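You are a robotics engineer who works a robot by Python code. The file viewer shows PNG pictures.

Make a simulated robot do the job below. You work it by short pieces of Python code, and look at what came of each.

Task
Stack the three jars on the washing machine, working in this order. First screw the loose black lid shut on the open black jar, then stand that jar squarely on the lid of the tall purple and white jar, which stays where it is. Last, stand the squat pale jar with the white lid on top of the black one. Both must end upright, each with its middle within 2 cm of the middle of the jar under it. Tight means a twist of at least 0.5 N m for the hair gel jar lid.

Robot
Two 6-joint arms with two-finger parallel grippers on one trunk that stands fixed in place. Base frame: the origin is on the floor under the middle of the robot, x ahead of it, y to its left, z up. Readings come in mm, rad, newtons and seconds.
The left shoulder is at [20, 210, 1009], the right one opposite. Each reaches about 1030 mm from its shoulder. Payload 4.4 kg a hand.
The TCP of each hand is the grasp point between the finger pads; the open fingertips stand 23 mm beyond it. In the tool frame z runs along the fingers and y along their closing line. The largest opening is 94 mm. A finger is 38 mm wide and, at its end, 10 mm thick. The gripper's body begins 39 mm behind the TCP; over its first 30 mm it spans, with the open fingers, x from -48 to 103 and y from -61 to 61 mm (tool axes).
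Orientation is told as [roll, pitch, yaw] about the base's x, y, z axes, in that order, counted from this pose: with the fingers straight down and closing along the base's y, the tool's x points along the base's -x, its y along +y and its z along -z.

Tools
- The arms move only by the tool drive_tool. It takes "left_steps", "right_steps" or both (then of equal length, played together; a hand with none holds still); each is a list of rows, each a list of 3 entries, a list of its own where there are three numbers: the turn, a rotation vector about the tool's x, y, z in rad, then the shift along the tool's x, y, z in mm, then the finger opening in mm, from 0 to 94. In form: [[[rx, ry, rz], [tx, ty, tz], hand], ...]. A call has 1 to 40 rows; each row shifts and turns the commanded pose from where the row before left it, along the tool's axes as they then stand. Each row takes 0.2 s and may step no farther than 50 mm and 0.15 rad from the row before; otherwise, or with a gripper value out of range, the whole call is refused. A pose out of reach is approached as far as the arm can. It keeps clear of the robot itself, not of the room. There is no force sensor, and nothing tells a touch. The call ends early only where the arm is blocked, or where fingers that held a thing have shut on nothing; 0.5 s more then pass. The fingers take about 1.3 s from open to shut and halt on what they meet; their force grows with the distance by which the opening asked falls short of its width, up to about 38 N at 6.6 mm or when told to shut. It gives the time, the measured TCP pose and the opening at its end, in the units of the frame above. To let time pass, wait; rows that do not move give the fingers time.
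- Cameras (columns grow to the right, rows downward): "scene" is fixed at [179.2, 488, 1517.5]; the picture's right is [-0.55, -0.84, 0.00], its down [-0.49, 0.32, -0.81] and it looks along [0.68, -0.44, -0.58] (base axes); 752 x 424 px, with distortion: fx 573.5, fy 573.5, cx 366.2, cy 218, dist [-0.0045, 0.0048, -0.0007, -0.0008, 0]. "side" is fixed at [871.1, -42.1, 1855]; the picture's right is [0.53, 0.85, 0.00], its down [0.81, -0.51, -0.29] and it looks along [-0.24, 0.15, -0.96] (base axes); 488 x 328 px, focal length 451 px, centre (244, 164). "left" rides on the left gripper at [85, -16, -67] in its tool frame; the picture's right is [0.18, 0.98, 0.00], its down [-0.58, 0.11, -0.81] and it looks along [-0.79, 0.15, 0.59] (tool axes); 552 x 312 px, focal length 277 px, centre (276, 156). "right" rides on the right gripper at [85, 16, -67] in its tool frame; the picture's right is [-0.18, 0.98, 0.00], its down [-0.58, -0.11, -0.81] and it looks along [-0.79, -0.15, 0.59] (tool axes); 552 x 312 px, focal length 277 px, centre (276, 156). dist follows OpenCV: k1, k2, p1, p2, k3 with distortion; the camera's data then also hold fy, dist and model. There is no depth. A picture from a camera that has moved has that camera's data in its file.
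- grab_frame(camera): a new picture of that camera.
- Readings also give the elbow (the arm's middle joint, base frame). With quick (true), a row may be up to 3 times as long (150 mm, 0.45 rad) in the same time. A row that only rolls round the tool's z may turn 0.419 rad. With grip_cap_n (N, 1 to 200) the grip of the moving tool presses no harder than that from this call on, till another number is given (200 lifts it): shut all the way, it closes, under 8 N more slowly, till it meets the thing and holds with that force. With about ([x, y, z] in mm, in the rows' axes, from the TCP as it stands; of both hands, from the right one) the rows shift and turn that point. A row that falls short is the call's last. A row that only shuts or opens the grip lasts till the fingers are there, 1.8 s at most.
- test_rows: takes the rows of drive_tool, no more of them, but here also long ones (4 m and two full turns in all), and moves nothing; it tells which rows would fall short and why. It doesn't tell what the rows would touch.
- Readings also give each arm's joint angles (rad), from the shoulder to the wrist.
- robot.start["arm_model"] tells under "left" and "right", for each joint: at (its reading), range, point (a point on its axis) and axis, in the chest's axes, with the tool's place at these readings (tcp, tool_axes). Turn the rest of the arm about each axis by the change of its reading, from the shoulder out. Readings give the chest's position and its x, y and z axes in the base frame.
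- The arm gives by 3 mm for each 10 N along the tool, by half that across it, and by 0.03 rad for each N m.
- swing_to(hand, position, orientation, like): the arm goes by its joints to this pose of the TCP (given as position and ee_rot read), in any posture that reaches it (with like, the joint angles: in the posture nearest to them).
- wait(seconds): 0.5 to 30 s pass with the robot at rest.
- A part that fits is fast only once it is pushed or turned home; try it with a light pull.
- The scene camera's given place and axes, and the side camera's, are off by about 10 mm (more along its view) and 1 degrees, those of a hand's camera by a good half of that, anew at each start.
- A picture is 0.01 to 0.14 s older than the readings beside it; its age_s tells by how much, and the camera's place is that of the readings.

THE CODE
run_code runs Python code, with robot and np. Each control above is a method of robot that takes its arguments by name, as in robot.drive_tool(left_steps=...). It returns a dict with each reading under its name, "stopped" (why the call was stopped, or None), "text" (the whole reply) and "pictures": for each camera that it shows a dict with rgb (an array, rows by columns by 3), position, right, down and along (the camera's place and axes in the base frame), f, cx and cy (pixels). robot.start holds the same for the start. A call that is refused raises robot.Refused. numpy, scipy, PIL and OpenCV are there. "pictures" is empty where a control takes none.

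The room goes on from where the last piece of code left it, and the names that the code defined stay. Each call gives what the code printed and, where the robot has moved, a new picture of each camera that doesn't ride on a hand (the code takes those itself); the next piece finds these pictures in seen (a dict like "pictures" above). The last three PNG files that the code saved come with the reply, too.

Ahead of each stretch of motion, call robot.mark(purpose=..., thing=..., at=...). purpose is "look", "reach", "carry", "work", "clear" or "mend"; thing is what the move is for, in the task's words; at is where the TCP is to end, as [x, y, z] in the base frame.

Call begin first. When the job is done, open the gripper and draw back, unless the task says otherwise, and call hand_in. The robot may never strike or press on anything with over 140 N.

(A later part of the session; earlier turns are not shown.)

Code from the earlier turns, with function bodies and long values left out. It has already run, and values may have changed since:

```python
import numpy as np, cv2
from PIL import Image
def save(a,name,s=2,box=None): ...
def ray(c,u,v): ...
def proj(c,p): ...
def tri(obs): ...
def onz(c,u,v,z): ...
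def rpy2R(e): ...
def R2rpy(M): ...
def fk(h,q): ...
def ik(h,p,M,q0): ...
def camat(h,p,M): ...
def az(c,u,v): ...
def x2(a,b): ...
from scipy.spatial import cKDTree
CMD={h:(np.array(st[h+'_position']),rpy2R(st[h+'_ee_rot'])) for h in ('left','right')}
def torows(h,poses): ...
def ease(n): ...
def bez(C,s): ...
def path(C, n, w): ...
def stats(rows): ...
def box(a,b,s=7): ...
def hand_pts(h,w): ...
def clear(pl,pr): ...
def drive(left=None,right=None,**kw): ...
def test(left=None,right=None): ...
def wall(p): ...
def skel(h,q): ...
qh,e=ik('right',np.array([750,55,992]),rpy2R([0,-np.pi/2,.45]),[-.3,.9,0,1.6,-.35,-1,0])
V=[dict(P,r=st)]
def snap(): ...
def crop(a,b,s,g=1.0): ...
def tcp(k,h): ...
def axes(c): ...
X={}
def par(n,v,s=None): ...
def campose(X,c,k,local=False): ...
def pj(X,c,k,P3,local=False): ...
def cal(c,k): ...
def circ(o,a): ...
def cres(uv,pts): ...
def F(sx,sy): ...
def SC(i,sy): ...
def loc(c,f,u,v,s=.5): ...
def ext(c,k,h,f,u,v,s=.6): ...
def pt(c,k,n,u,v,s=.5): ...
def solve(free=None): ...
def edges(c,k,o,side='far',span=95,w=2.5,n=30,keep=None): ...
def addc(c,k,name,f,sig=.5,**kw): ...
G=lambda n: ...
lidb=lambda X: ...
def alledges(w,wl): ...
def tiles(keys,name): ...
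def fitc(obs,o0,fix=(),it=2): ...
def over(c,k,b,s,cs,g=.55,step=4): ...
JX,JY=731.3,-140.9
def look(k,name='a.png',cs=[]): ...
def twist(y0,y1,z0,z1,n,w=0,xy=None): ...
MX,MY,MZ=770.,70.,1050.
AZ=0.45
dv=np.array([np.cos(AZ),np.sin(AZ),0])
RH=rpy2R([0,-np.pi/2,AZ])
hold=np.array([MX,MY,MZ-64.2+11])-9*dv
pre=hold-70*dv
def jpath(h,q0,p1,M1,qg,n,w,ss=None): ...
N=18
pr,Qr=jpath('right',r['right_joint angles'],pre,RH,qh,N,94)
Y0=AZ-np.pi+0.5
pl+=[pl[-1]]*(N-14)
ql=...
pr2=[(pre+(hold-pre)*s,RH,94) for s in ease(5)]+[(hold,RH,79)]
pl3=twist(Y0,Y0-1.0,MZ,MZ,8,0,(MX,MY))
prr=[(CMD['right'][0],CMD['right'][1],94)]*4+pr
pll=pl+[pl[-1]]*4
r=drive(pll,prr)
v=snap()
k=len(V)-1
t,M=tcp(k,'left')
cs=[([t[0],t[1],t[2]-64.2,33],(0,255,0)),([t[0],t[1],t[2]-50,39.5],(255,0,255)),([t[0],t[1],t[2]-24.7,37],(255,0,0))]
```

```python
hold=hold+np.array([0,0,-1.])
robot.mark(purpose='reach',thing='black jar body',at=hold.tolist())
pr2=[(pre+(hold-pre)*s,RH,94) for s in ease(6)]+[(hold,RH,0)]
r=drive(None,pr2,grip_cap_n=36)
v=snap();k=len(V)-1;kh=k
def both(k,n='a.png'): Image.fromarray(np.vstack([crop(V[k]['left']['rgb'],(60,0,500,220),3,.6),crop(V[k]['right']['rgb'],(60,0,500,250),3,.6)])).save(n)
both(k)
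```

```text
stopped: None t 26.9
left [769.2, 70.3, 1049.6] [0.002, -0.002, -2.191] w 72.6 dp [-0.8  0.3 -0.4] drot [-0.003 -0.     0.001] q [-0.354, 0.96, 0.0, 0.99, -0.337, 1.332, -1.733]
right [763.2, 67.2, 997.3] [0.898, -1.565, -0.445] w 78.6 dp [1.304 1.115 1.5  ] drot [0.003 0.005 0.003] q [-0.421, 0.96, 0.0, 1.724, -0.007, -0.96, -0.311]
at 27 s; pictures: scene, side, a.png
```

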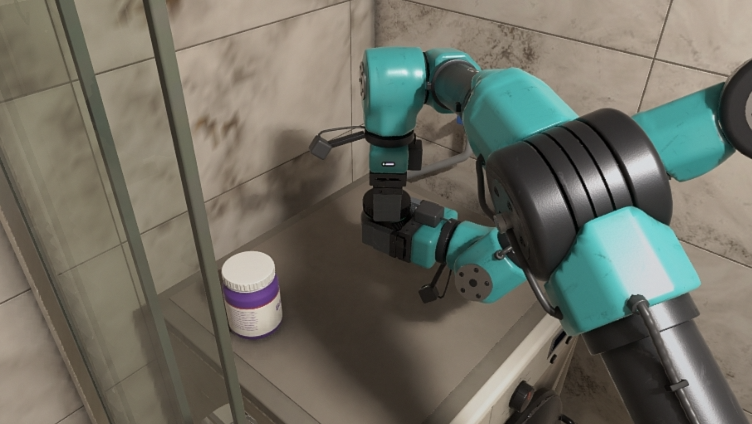

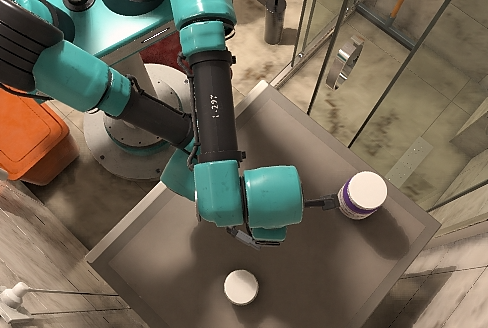

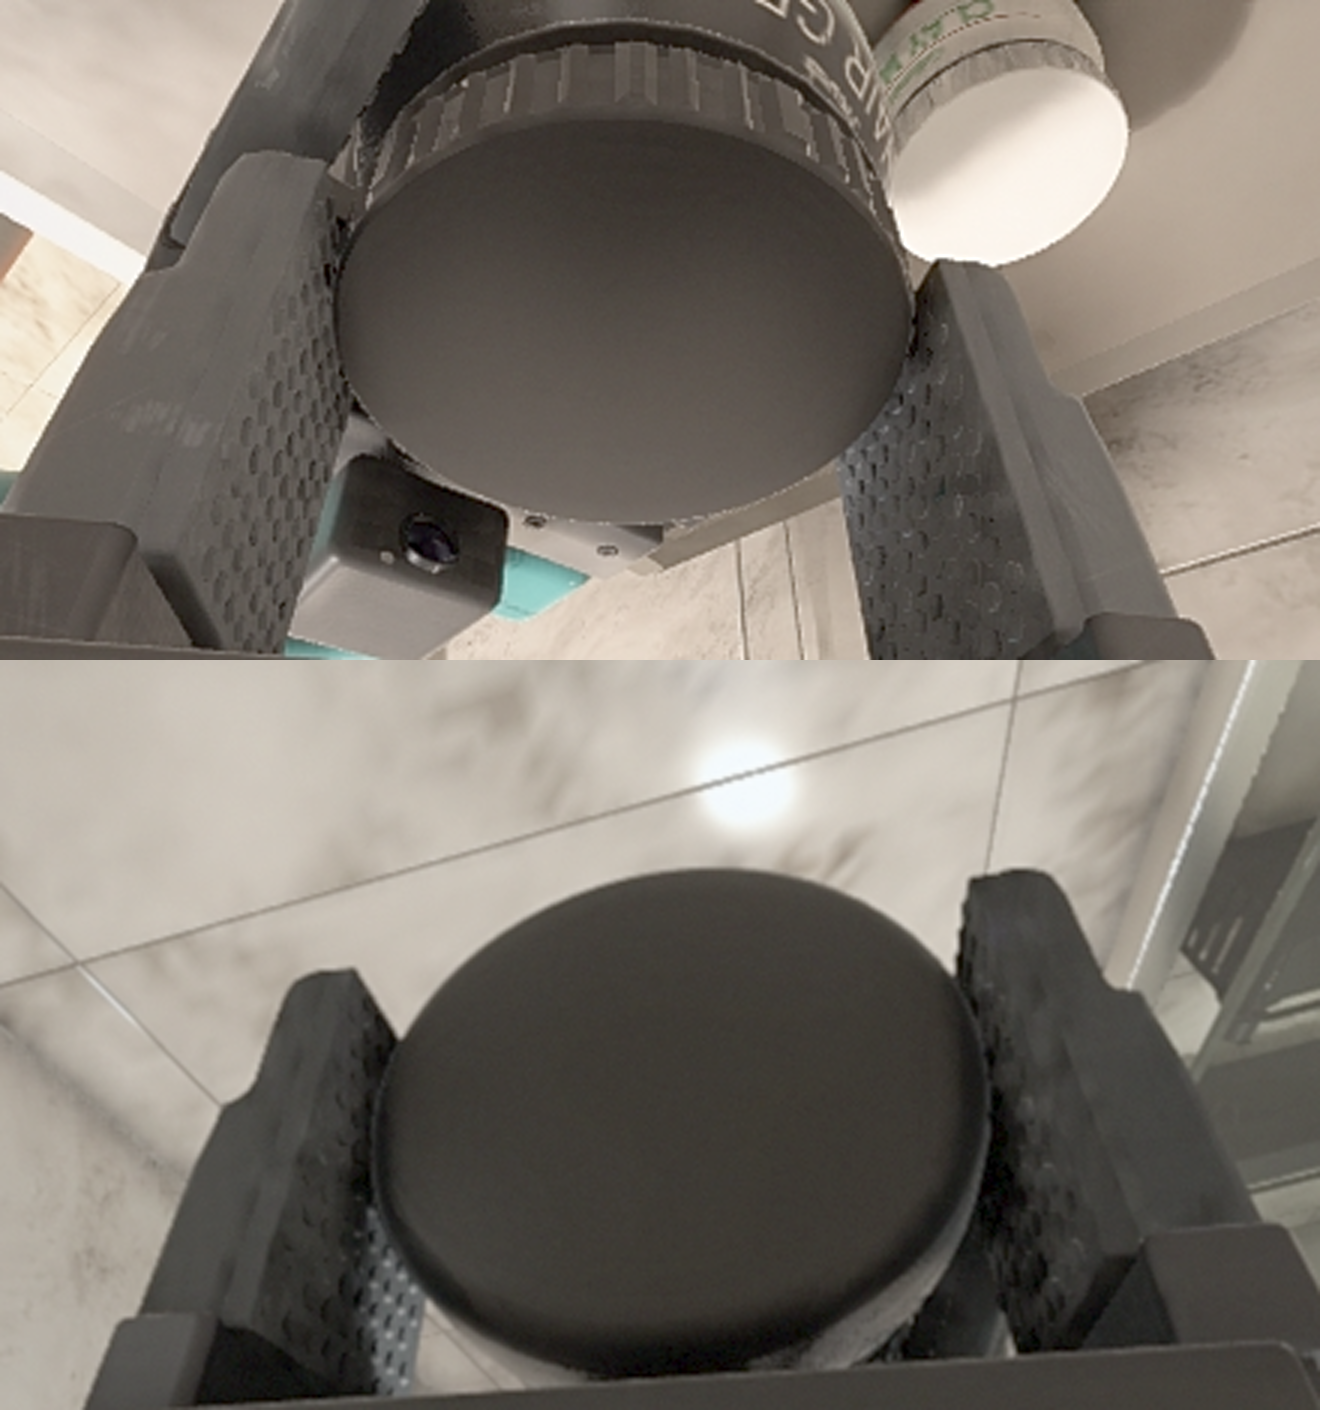

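```python
robot.mark(purpose='work',thing='black lid on the black jar',at=[MX,MY,MZ])
def unwrap(k):
    a=np.radians(np.arange(-80,60,.1));rows=[]
    for z in np.arange(14,52,.2):
        rad=np.interp(z,[14,25,27,32,40,52],[36.6,36.8,36.5,37.5,39,39.5])
        uv=pj(X,'left',0,np.c_[rad*np.cos(a),rad*np.sin(a),np.full(len(a),z)],True)-.5;rows.append(uv)
    m=np.array(rows,np.float32)
    im=cv2.remap((255*(V[k]['left']['rgb']/255.)**.55).astype(np.uint8),m[...,0],m[...,1],cv2.INTER_CUBIC)
    for i in range(0,1400,100):cv2.line(im,(i,0),(i,8),(255,255,0));cv2.putText(im,str(i//10-80),(i+2,20),0,.4,(255,255,0))
    return im
r=drive(twist(Y0,Y0-.35,MZ,MZ-.15,4,0,(MX,MY)))
v=snap();k=len(V)-1
Image.fromarray(np.vstack([unwrap(j) for j in range(kh,k+1)])).save('b.png');both(k)
```

```text
stopped: None t 28.0
left [770.7, 70.5, 1050.2] [-0.001, 0.008, -2.525] w 72.6 dp [0.7  0.5  0.35] drot [ 0.005 -0.006  0.017] q [-0.354, 0.962, 0.0, 0.99, -0.344, 1.326, -2.065]
right [762.9, 66.5, 996.6] [1.262, -1.568, -0.83] w 77.4 dp [1.004 0.415 0.8  ] drot [ 0.002  0.002 -0.018] q [-0.424, 0.96, 0.0, 1.723, 0.019, -0.967, -0.326]
at 28 s; pictures: scene, side, b.png, a.png
```

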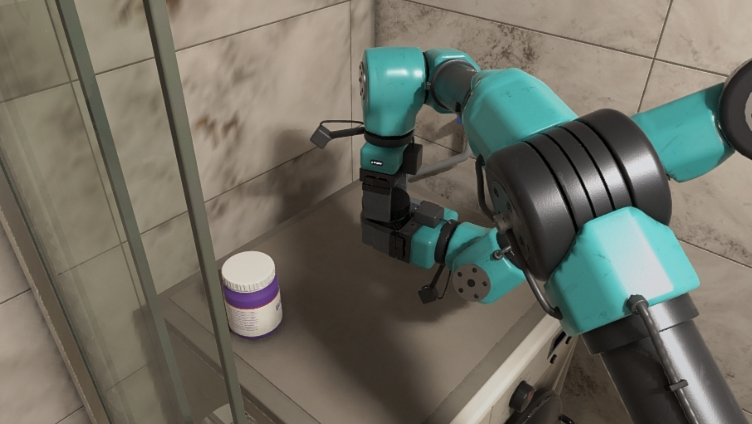

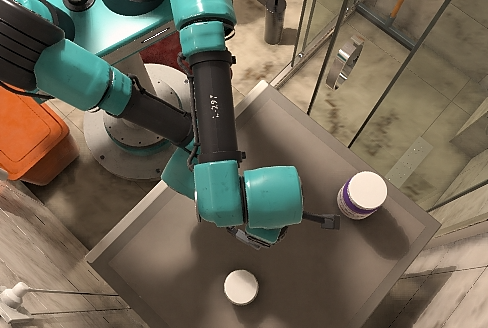

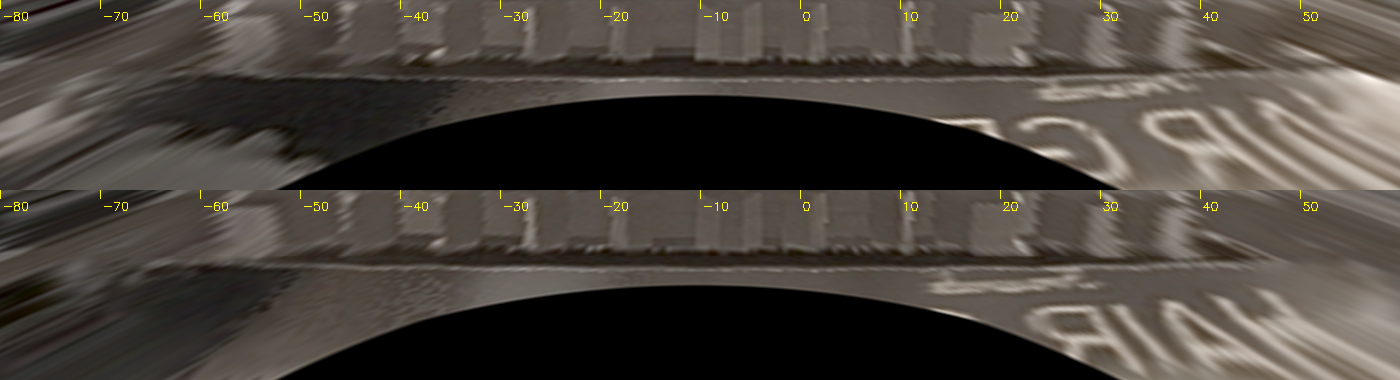

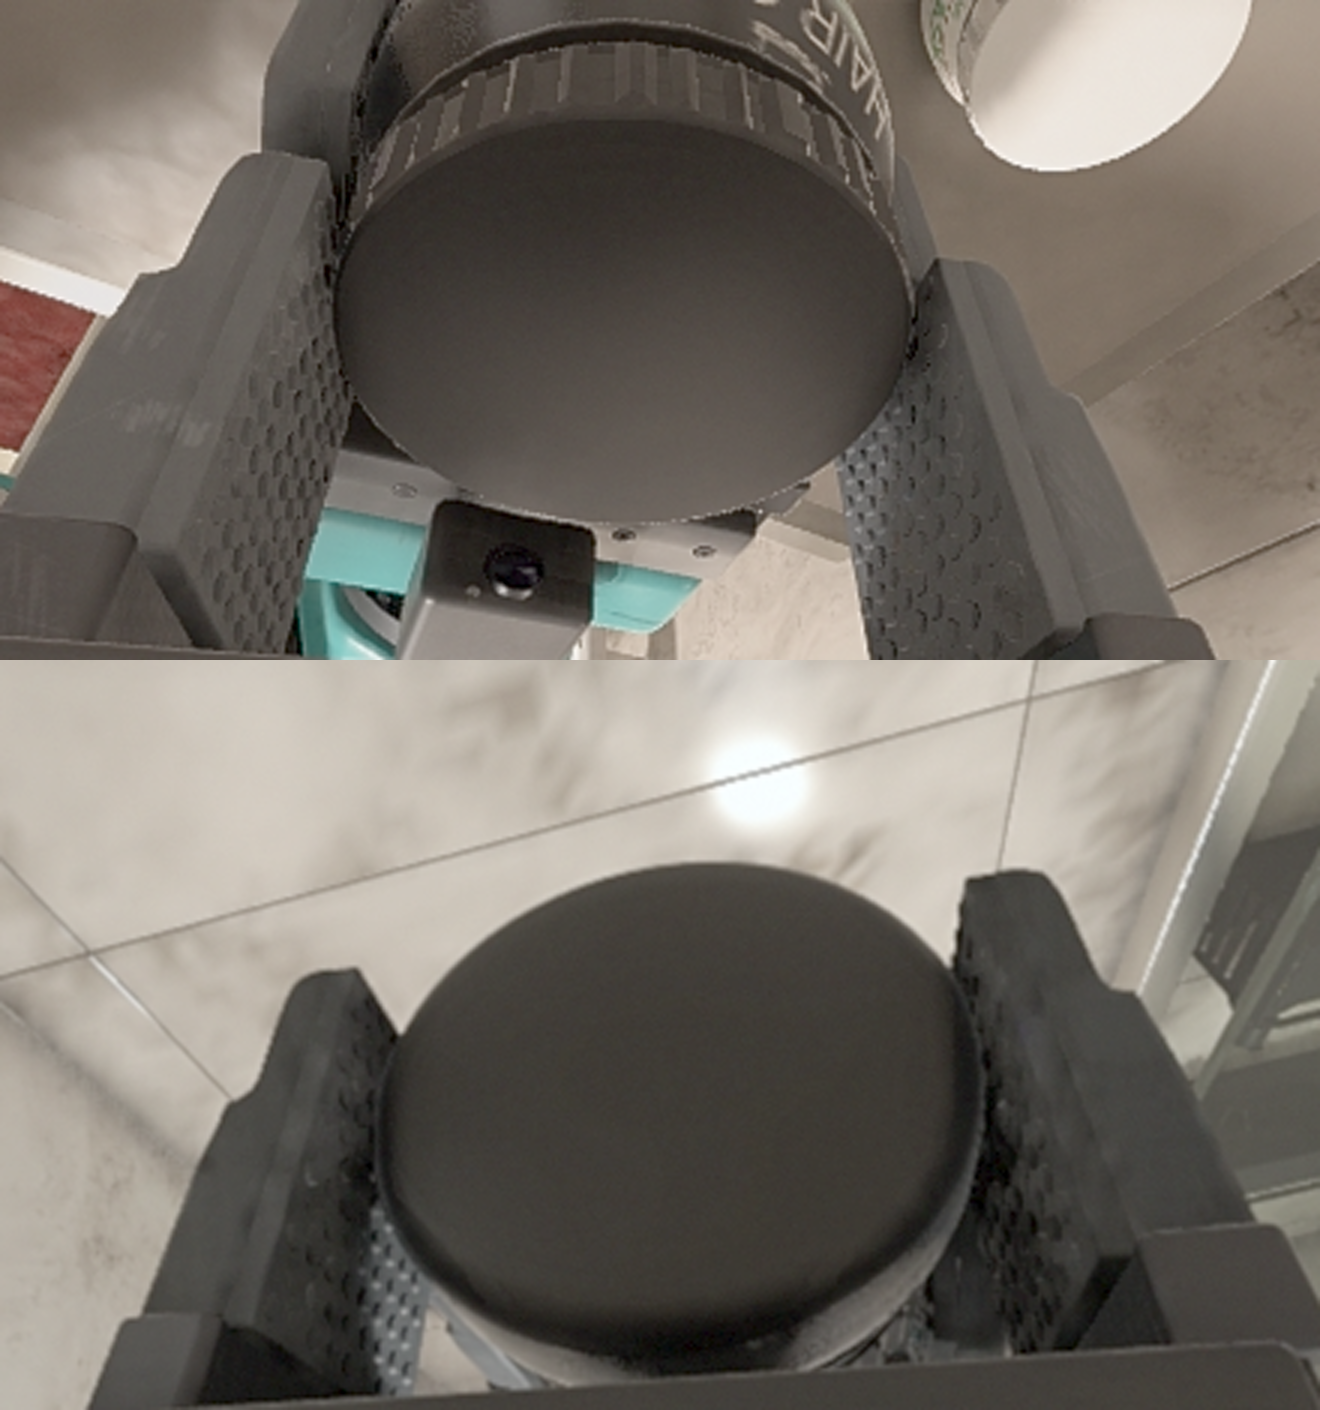

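```python
r=drive(twist(Y0-.35,Y0-.6,MZ-.15,MZ-.2,3,0,(MX,MY)))
v=snap();k=len(V)-1
Image.fromarray(np.vstack([unwrap(j) for j in range(kh,k+1)])).save('b.png');both(k)
print(v['r']['text'])
```

```text
stopped: None t 29.0
left [770.6, 70.7, 1050.2] [0.0, 0.007, -2.757] w 72.6 dp [0.6 0.7 0.4] drot [ 0.003 -0.007  0.035] q [-0.354, 0.96, 0.0, 0.99, -0.342, 1.326, -2.299]
right [763.0, 66.6, 996.7] [1.018, -1.568, -0.599] w 77.0 dp [1.104 0.515 0.9  ] drot [ 0.002  0.002 -0.031] q [-0.429, 0.962, 0.0, 1.719, 0.042, -0.969, -0.339]
t: 29.0
left_position: [770.6, 70.7, 1050.2]
left_ee_rot: [0.0, 0.007, -2.757]
left_width: 72.6
left_joint angles: [-0.354, 0.96, 0.0, 0.99, -0.342, 1.326, -2.299]
left_elbow: [400.3, 158.8, 1277.5]
right_position: [763.0, 66.6, 996.7]
right_ee_rot: [1.018, -1.568, -0.599]
right_width: 77.0
right_joint angles: [-0.429, 0.962, 0.0, 1.719, 0.042, -0.969, -0.339]
right_elbow: [390.3, -129.1, 1287.5]
left joints allow a turn about the tool's z of: [0.524, -5.236]
chest position: [0.7, -0.9, 1008.7]
chest axes: [[1.0, 0.0, 0.0], [0.0, 1.0, 0.0], [0.0, 0.0, 1.0]]
at 29 s; pictures: scene, side, b.png, a.png
```

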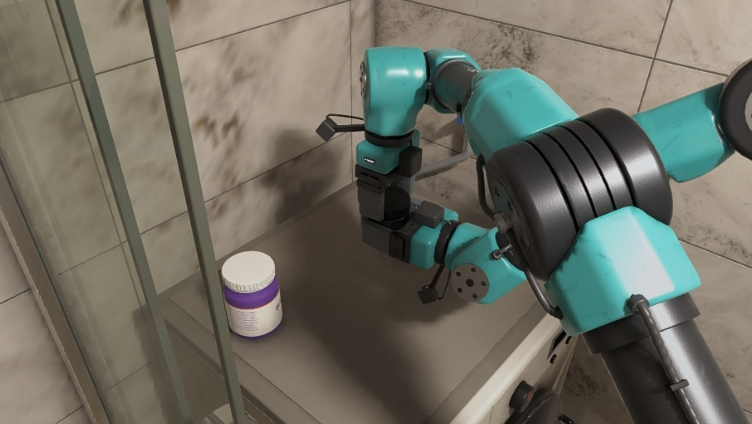

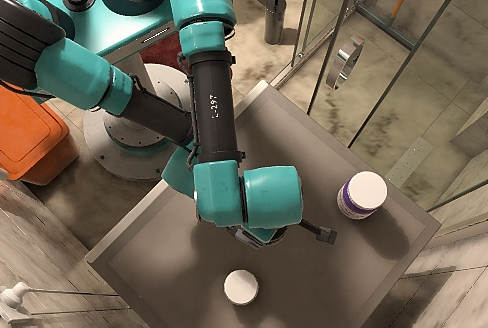

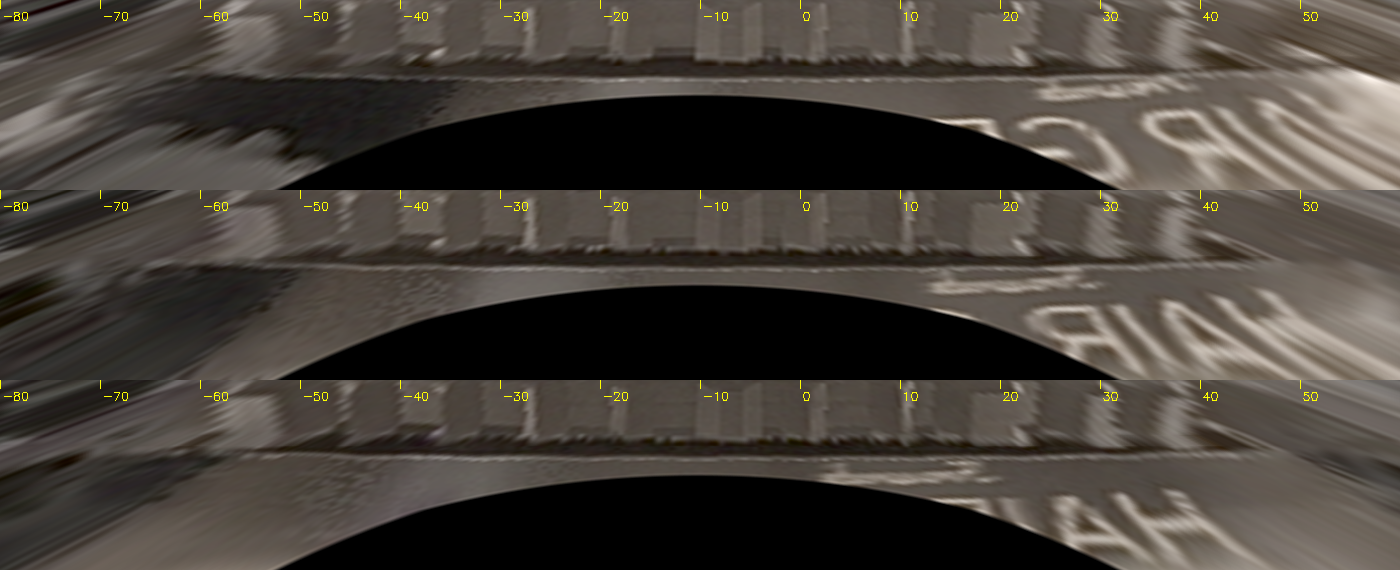

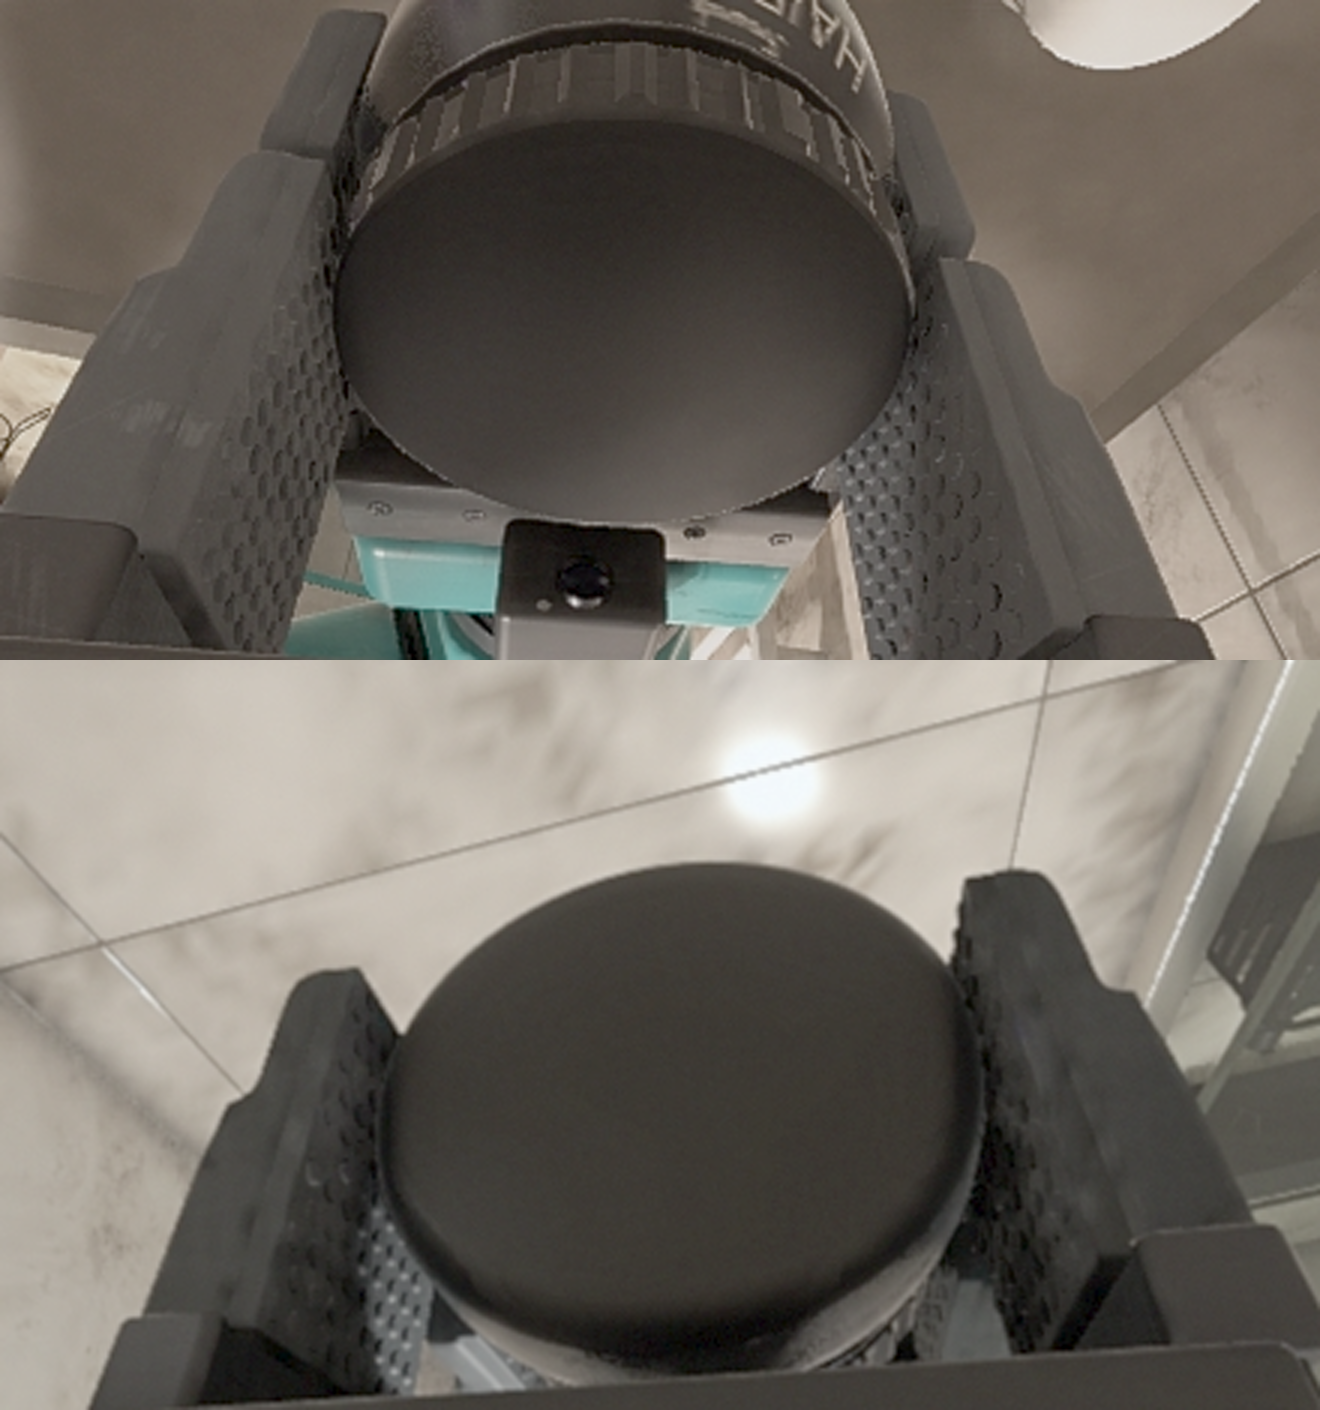

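```python
PX,PY=819.,285.
YL=Y0-.6
RP=[615,-115,990,0,-np.pi/2,0.12]
pr=[(hold,RH,94)]+path([[*hold,0,-np.pi/2,AZ],[*(hold-70*dv),0,-np.pi/2,AZ],[*(hold-140*dv),0,-np.pi/2,AZ],[*(hold-150*dv),0,-np.pi/2,AZ],RP],15,94)
pl=[(CMD['left'][0],CMD['left'][1],0)]*6+path([[MX,MY,MZ-.2,0,0,YL],[PX-10,PY-45,1062,0,0,YL],[PX,PY,1060,0,0,YL],[PX,PY,1037,0,0,YL]],13,0)
pr+=[pr[-1]]*(len(pl)-len(pr))
q=r['right_joint angles']
for a,b in zip(pl,pr):
    q,_=ik('right',b[0],b[1],q);hp=hand_pts('right',94)@b[1].T+b[0];m=(hp[:,2]>a[0][2]-66)&(hp[:,2]<a[0][2]-12)
    print(a[0].round(),b[0].round(),q.round(2),'wall',round(wall(fk('right',q)[2][3])),'jar',(np.linalg.norm(hp[m,:2]-a[0][:2],axis=1).min()-39.5).round(1))
TP=0.38;YP=-2.9
Mp=rpy2R([0,TP,YP]);print(Mp)
for p in([838.7,-32.8,886],[838.7,-32.8,1060],[PX,PY,1075],[PX,PY,1051]):
    ql,e=ik('left',np.array(p),Mp,r['left_joint angles']);print(p,ql,round(e,4),cKDTree(skel('left',ql)).query(skel('right',q))[0].min().round(),clear((np.array(p),Mp,94),pr[-1]).round())
test(pl,pr)
```

```text
[ 770.   70. 1050.] [762.  66. 996.] [-0.42  0.96  0.    1.73 -0.01 -0.97 -0.31] wall 329 jar 7.5
[ 770.   70. 1050.] [754.  62. 996.] [-0.42  0.95  0.    1.76 -0.01 -0.99 -0.32] wall 327 jar 7.5
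[ 770.   70. 1050.] [742.  57. 996.] [-0.42  0.93  0.    1.8  -0.01 -1.01 -0.32] wall 324 jar 8.1
[ 770.   70. 1050.] [728.  50. 996.] [-0.42  0.91  0.    1.86 -0.01 -1.05 -0.32] wall 321 jar 13.2
[ 770.   70. 1050.] [711.  41. 996.] [-0.42  0.89  0.    1.92 -0.01 -1.08 -0.32] wall 317 jar 23.5
[ 770.   70. 1050.] [694.  33. 996.] [-0.42  0.86  0.    1.98 -0.   -1.12 -0.32] wall 313 jar 37.3
[ 774.   89. 1051.] [678.  23. 996.] [-0.42  0.84  0.    2.03 -0.   -1.16 -0.32] wall 309 jar 57.4
[ 780.  115. 1053.] [663.  13. 996.] [-0.42  0.82  0.    2.09  0.   -1.19 -0.32] wall 305 jar 87.3
[ 787.  146. 1055.] [650.   2. 995.] [-0.41  0.81  0.    2.13  0.01 -1.23 -0.32] wall 301 jar 122.3
[ 794.  177. 1056.] [640. -11. 995.] [-0.41  0.79  0.    2.17  0.03 -1.26 -0.33] wall 296 jar 160.0
[ 801.  206. 1057.] [632. -26. 994.] [-0.4   0.78  0.    2.2   0.05 -1.29 -0.34] wall 291 jar 198.3
[ 807.  231. 1057.] [626. -43. 994.] [-0.38  0.77  0.    2.23  0.08 -1.32 -0.35] wall 285 jar 235.3
[ 811.  251. 1056.] [622. -63. 993.] [-0.37  0.75  0.    2.25  0.12 -1.34 -0.35] wall 277 jar 269.7
[ 815.  265. 1054.] [619. -83. 992.] [-0.35  0.75  0.    2.26  0.15 -1.37 -0.36] wall 270 jar 300.2
[ 817.  275. 1051.] [ 616. -101.  991.] [-0.33  0.74  0.    2.27  0.18 -1.39 -0.37] wall 263 jar 325.2
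[ 818.  281. 1047.] [ 615. -115.  990.] [-0.31  0.73  0.    2.28  0.2  -1.4  -0.37] wall 258 jar 343.0
[ 819.  284. 1043.] [ 615. -115.  990.] [-0.31  0.73  0.    2.28  0.2  -1.4  -0.37] wall 258 jar 345.9
[ 819.  285. 1040.] [ 615. -115.  990.] [-0.31  0.73  0.    2.28  0.2  -1.4  -0.37] wall 258 jar 347.0
[ 819.  285. 1037.] [ 615. -115.  990.] [-0.31  0.73  0.    2.28  0.2  -1.4  -0.37] wall 258 jar 347.2
[[ 0.902  0.239  0.36 ]
 [ 0.222 -0.971  0.089]
 [ 0.371  0.    -0.929]]
[838.7, -32.8, 886] [-0.391  1.223  0.     1.048 -0.767  0.823 -2.053] 0.0 157.0 96.0
[838.7, -32.8, 1060] [-0.467  1.125  0.     0.795 -0.611  1.137 -2.259] 0.0 223.0 163.0
[819.0, 285.0, 1075] [-0.11   0.784  0.     1.172 -0.585  0.919 -2.557] 0.0 419.0 315.0
[819.0, 285.0, 1051] [-0.098  0.795  0.     1.214 -0.606  0.869 -2.531] 0.0 419.0 309.0
L (np.float64(9.390758490922051e-16), np.float64(31.916298356662114))
R (np.float64(0.05567550171089196), np.float64(20.300406728718986))
every row is in reach
at 29 s; pictures: scene, side
```

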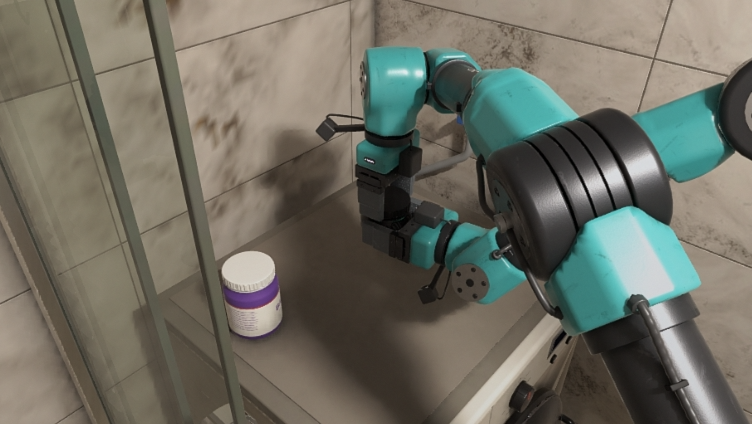

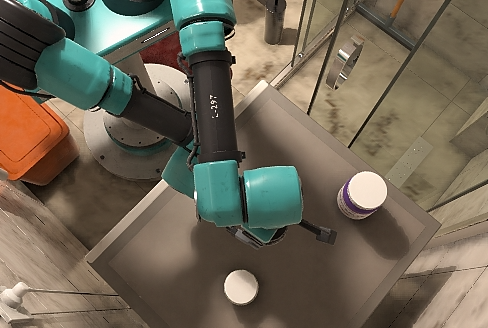

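```python
RP=[603,-135,992,0,-np.pi/2,0.1]
robot.mark(purpose='clear',thing='black jar body',at=RP[:3])
r=drive(None,[(hold,RH,94)])
assert r['right_width']>92 and 70<r['left_width']<75
pr=path([[*hold,0,-np.pi/2,AZ],[*(hold-70*dv),0,-np.pi/2,AZ],[*(hold-140*dv),0,-np.pi/2,AZ],[*(hold-150*dv),0,-np.pi/2,AZ],RP],16,94)
pl=[(CMD['left'][0],CMD['left'][1],0)]*6+path([[MX,MY,MZ-.2,0,0,YL],[PX-10,PY-45,1058,0,0,YL],[PX,PY,1058,0,0,YL],[PX,PY,1037,0,0,YL]],13,0)
pr+=[pr[-1]]*(len(pl)-len(pr))
robot.mark(purpose='carry',thing='black jar',at=[PX,PY,1028])
r=drive(pl,pr)
v=snap();k=len(V)-1
t,M=tcp(k,'left');cs=[(X['purp'],(0,255,0)),([t[0],t[1],t[2]-56,39.5],(255,0,255)),([t[0],t[1],t[2]-13.3,36.3],(255,255,0))]
Image.fromarray(over('scene',k,(180,170,310,345),6,cs,.7)).save('a.png');save(v['left']['rgb'],'b.png',2)
```

```text
stopped: None t 29.6
left [769.8, 70.4, 1049.6] [0.004, -0.002, -2.797] w 72.6 dp [-0.2  0.4 -0.2] drot [-0.004  0.001 -0.005] q [-0.354, 0.962, 0.0, 0.988, -0.333, 1.332, -2.342]
right [764.2, 65.9, 997.2] [0.948, -1.567, -0.499] w 94.2 dp [ 2.304 -0.185  1.4  ] drot [ 0.002  0.003 -0.001] q [-0.419, 0.96, 0.0, 1.723, -0.005, -0.962, -0.312]
stopped: None t 33.8
left [819.0, 285.3, 1036.9] [0.004, -0.003, -2.797] w 72.6 dp [ 0.   0.3 -0.1] drot [-0.005  0.001 -0.005] q [-0.082, 1.026, 0.0, 0.688, -0.347, 1.466, -2.67]
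right [603.4, -134.6, 992.1] [0.236, -1.567, -0.133] w 94.2 dp [0.4 0.4 0.1] drot [0.001 0.004 0.003] q [-0.29, 0.702, 0.0, 2.321, 0.197, -1.419, -0.37]
at 34 s; pictures: scene, side, a.png, b.png
```

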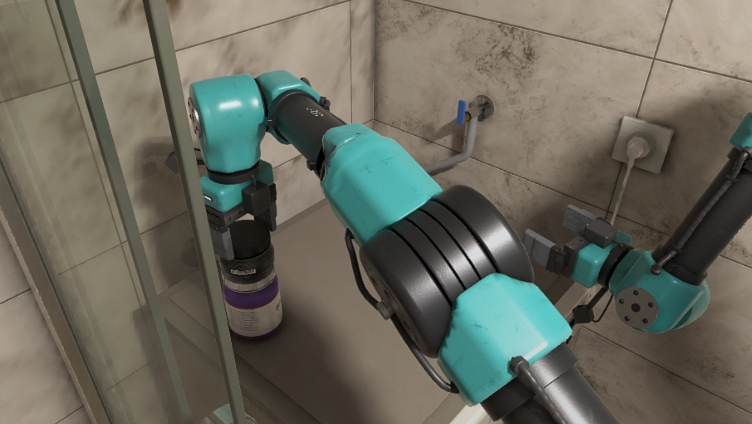

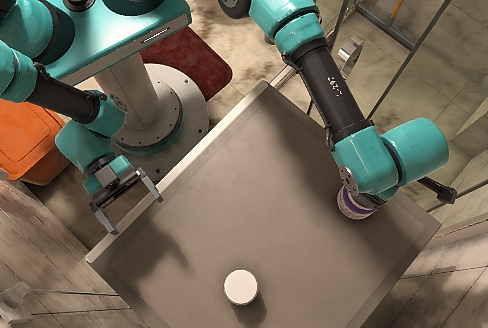

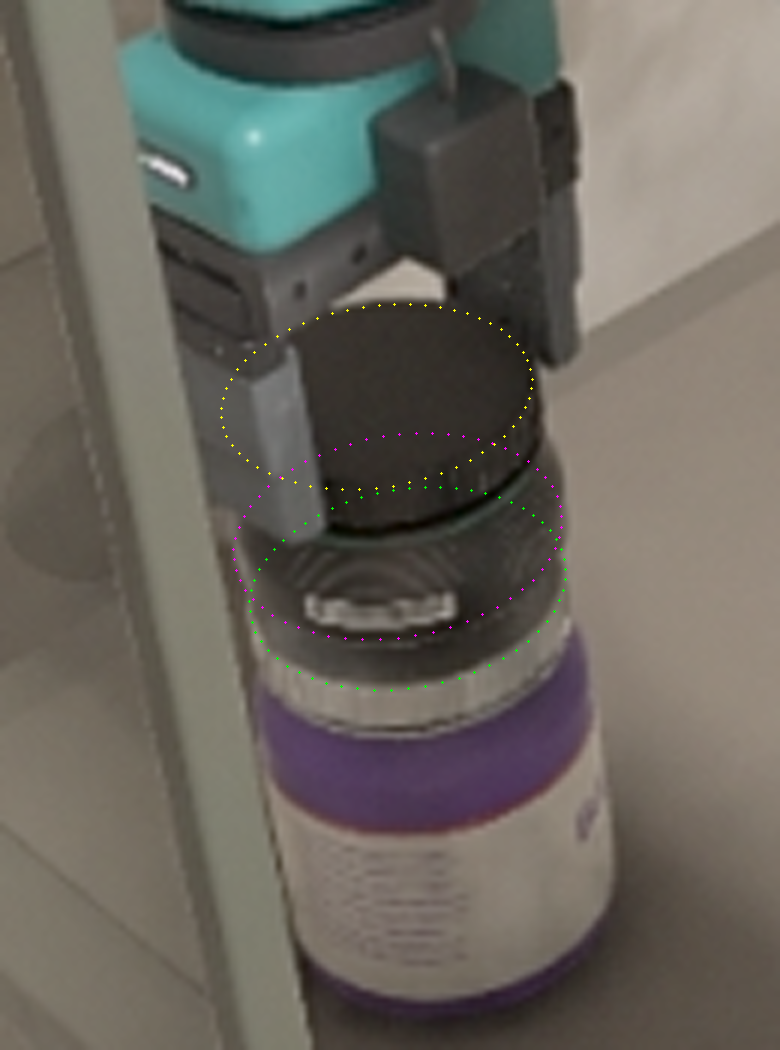

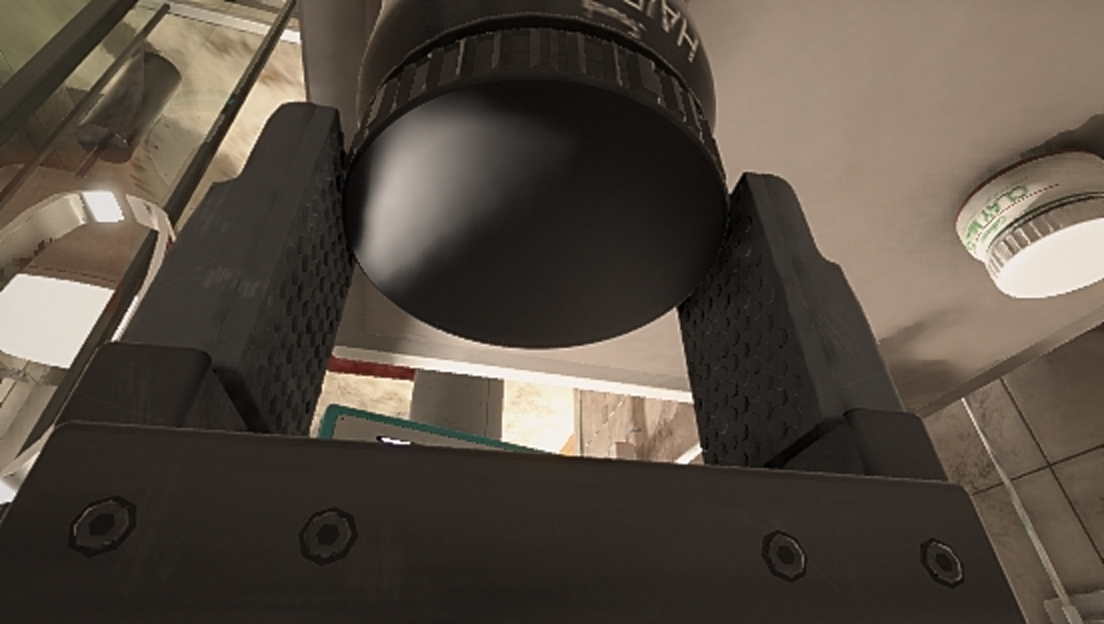

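```python
print('handle',tri([(cal('side',k),333,68),(cal('left',k),82,112)]))
r=drive(twist(YL,YL,1037,1026.8,4,0,(PX,PY)))
v=snap();k=len(V)-1
t,M=tcp(k,'left');cs=[(X['purp'],(0,255,0))]
Image.fromarray(over('scene',k,(180,170,310,345),5,cs,.7)).save('a.png')
```

```text
handle (array([512.256, 434.833, 823.792]), [array([-5.2,  5.4]), array([-16.1,   1.4])])
stopped: None t 34.9
left [820.6, 284.5, 1029.6] [0.002, 0.0, -2.795] w 72.6 dp [ 1.6 -0.5  2.8] drot [-0.002 -0.001 -0.003] q [-0.079, 1.023, 0.0, 0.717, -0.349, 1.44, -2.663]
right [603.4, -134.6, 992.2] [0.238, -1.566, -0.138] w 94.2 dp [0.4 0.4 0.2] drot [ 0.001  0.005 -0.   ] q [-0.29, 0.702, 0.0, 2.321, 0.197, -1.419, -0.37]
at 35 s; pictures: scene, side, a.png
```

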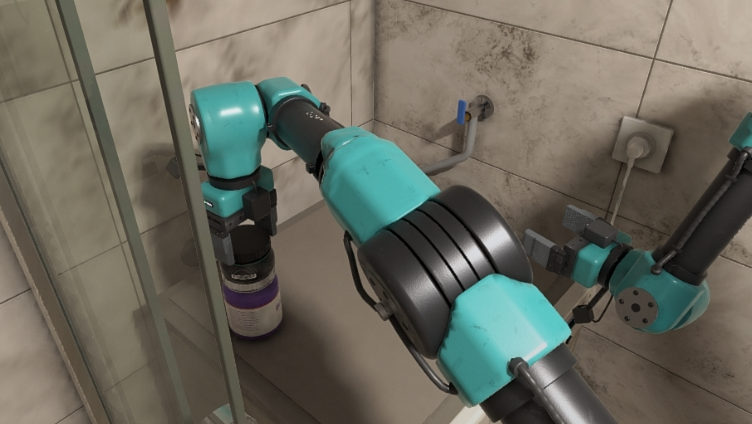

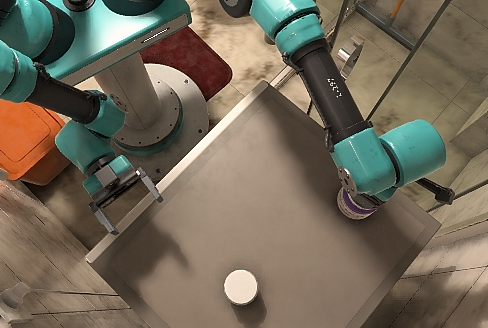

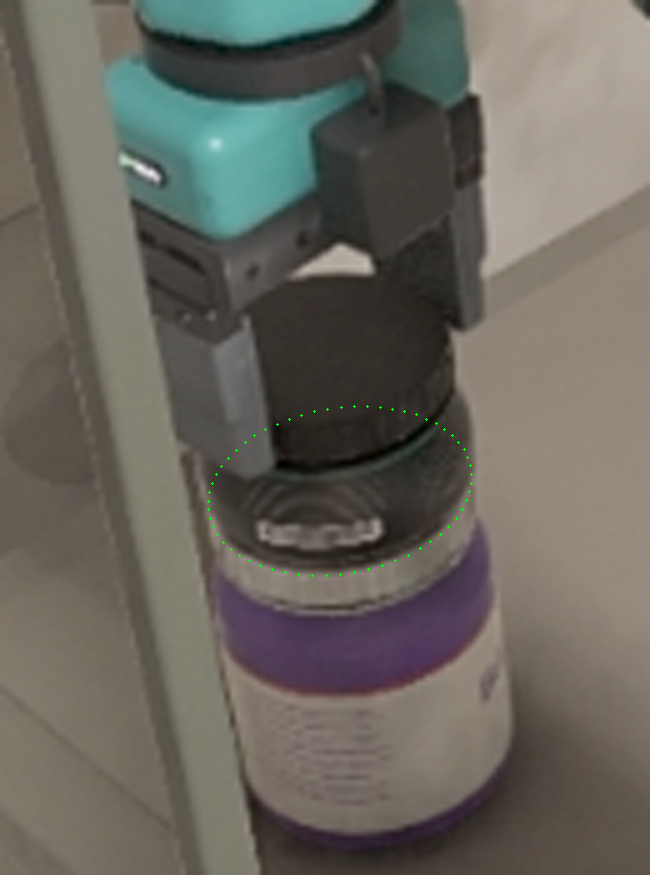

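```python
robot.mark(purpose='clear',thing='black jar',at=[PX,PY,1060])
r=drive([(np.array([PX,PY,1028.]),CMD['left'][1],94)])
assert r['left_width']>92
GP=np.array([838.8,-32.8,886.]);PRE=GP-55*Mp[:,2]
pl=path([[PX,PY,1028,0,0,YL],[PX,PY,1075,0,0,YL],[PX-5,PY,1110,0,0.05,YL],[815,200,1110,0,.25,YL],[800,-42,1040,0,TP,YP],[*(GP-110*Mp[:,2]),0,TP,YP],[*PRE,0,TP,YP]],21,94)
def cyl(a,c,rad,top):
    hp=hand_pts('left',a[2] or 74)@a[1].T+a[0];return np.hypot(np.maximum(np.linalg.norm(hp[:,:2]-c,axis=1)-rad,0),np.maximum(hp[:,2]-top,0)).min()
cl=[round(cyl(a,[820,285],37,1017),1) for a in pl];print(cl,stats(torows('left',pl)),min(clear(a,(*CMD['right'],94)) for a in pl))
tt=robot.test_rows(left_steps=torows('left',pl))['text'];print(tt)
if min(cl)>8 and 'every row' in tt and stats(torows('left',pl))[1]<50:
    robot.mark(purpose='reach',thing='squat pale jar with the white lid',at=GP.tolist())
    r=drive(pl)
    v=snap();k=len(V)-1
    Image.fromarray(over('left',k,(0,0,552,312),2,[(X['pale'],(0,255,0))],.8)).save('a.png')
```

```text
stopped: None t 35.6
left [820.6, 284.5, 1029.6] [0.002, 0.0, -2.793] w 93.8 dp [ 1.6 -0.5  1.6] drot [-0.002 -0.001 -0.001] q [-0.079, 1.021, 0.0, 0.719, -0.349, 1.438, -2.663]
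right [603.4, -134.5, 992.1] [0.23, -1.568, -0.128] w 94.2 dp [0.4 0.5 0.1] drot [0.    0.003 0.002] q [-0.29, 0.702, 0.0, 2.321, 0.197, -1.419, -0.37]
[np.float64(9.7), np.float64(9.9), np.float64(14.3), np.float64(21.6), np.float64(29.7), np.float64(36.8), np.float64(41.8), np.float64(43.8), np.float64(43.9), np.float64(47.3), np.float64(67.1), np.float64(99.1), np.float64(133.4), np.float64(164.7), np.float64(189.2), np.float64(206.0), np.float64(215.9), np.float64(220.6), np.float64(221.9), np.float64(221.8), np.float64(221.4)] (np.float64(0.04390489695771079), np.float64(41.29956698854935)) 110.04272138498762
every row is in reach
stopped: None t 40.3
left [818.4, -37.9, 936.7] [-0.001, 0.379, -2.901] w 93.8 dp [-0.592 -0.219 -0.377] drot [ 0.001  0.001 -0.001] q [-0.429, 1.131, 0.0, 1.122, -0.75, 0.855, -2.044]
right [603.4, -134.5, 992.1] [0.23, -1.566, -0.128] w 94.2 dp [0.4 0.5 0.1] drot [0.001 0.005 0.002] q [-0.29, 0.702, 0.0, 2.321, 0.197, -1.419, -0.37]
at 40 s; pictures: scene, side, a.png
```

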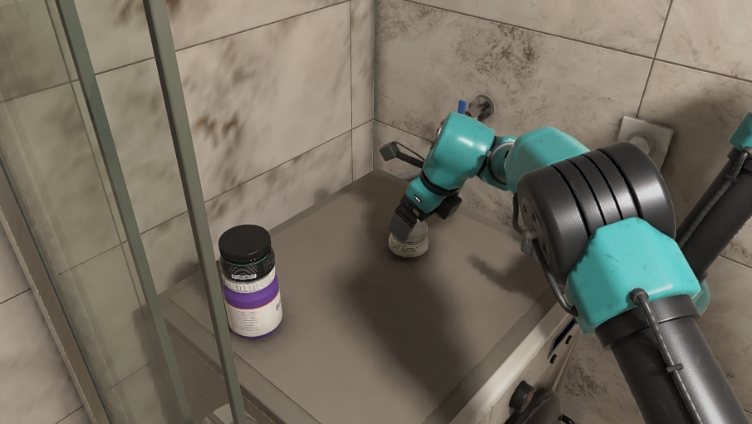

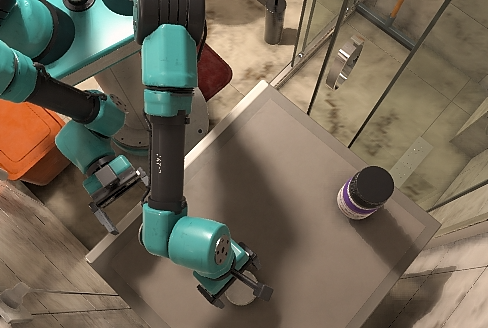

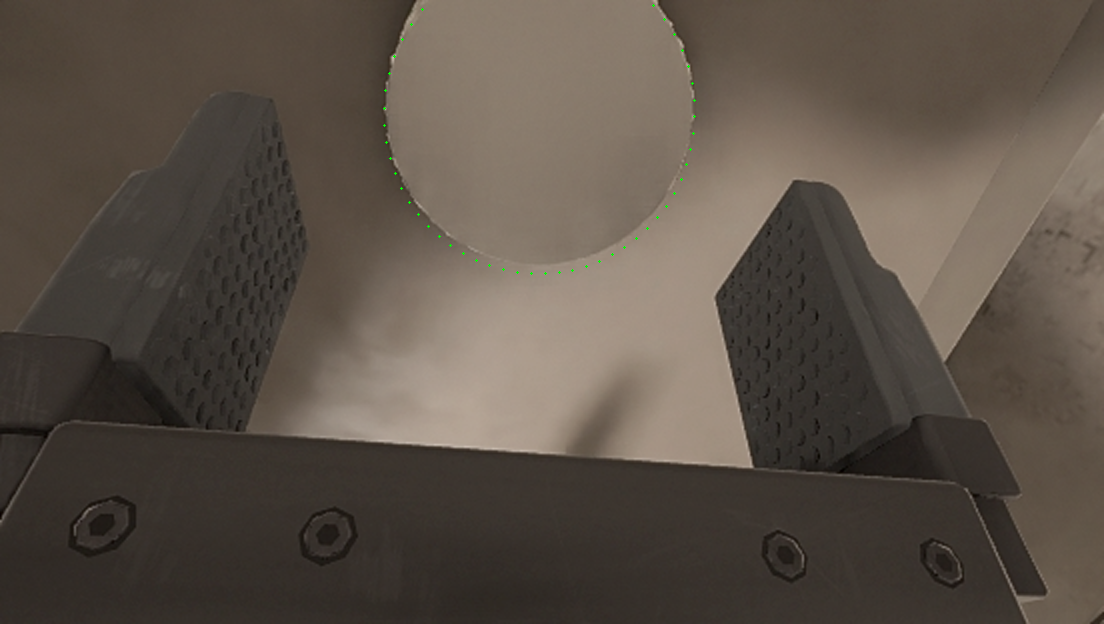

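```python
o,e=fitc([('left',k,dict(span=110,w=6))],X['pale'],fix=(2,3));print('pale',o,e)
ob,e=fitc([('scene',k,dict(span=85,w=2.5)),('side',k,dict(span=90,w=2.5))],[820.5,284.5,1016,36.3],fix=(3,));print('black top',ob,e)
kb=k
assert np.linalg.norm(o[:2]-GP[:2])<5
GP=np.array([o[0],o[1],886.])
robot.mark(purpose='reach',thing='squat pale jar with the white lid',at=GP.tolist())
pl=[(PRE+(GP-PRE)*s,Mp,94) for s in ease(5)]+[(GP,Mp,0)]
r=drive(pl,grip_cap_n=22)
v=snap();k=len(V)-1;kg=k
Image.fromarray(over('left',k,(0,0,552,312),2,[(o,(0,255,0))],.8)).save('a.png')
Image.fromarray(crop(v['scene']['rgb'],(360,180,470,275),7,.6)).save('b.png')
```

```text
pale [840.871 -31.753 901.255  33.053] 0.32
black top [ 820.172  283.827 1015.157   36.3  ] 0.1
stopped: None t 43.4
left [840.3, -32.5, 886.9] [-0.001, 0.379, -2.901] w 71.2 dp [-0.571 -0.747  0.9  ] drot [ 0.001  0.001 -0.001] q [-0.391, 1.23, 0.0, 1.028, -0.757, 0.833, -2.068]
right [603.4, -134.5, 992.1] [0.231, -1.568, -0.127] w 94.2 dp [0.4 0.5 0.1] drot [0.    0.003 0.004] q [-0.29, 0.702, 0.0, 2.321, 0.197, -1.419, -0.37]
at 43 s; pictures: scene, side, a.png, b.png
```

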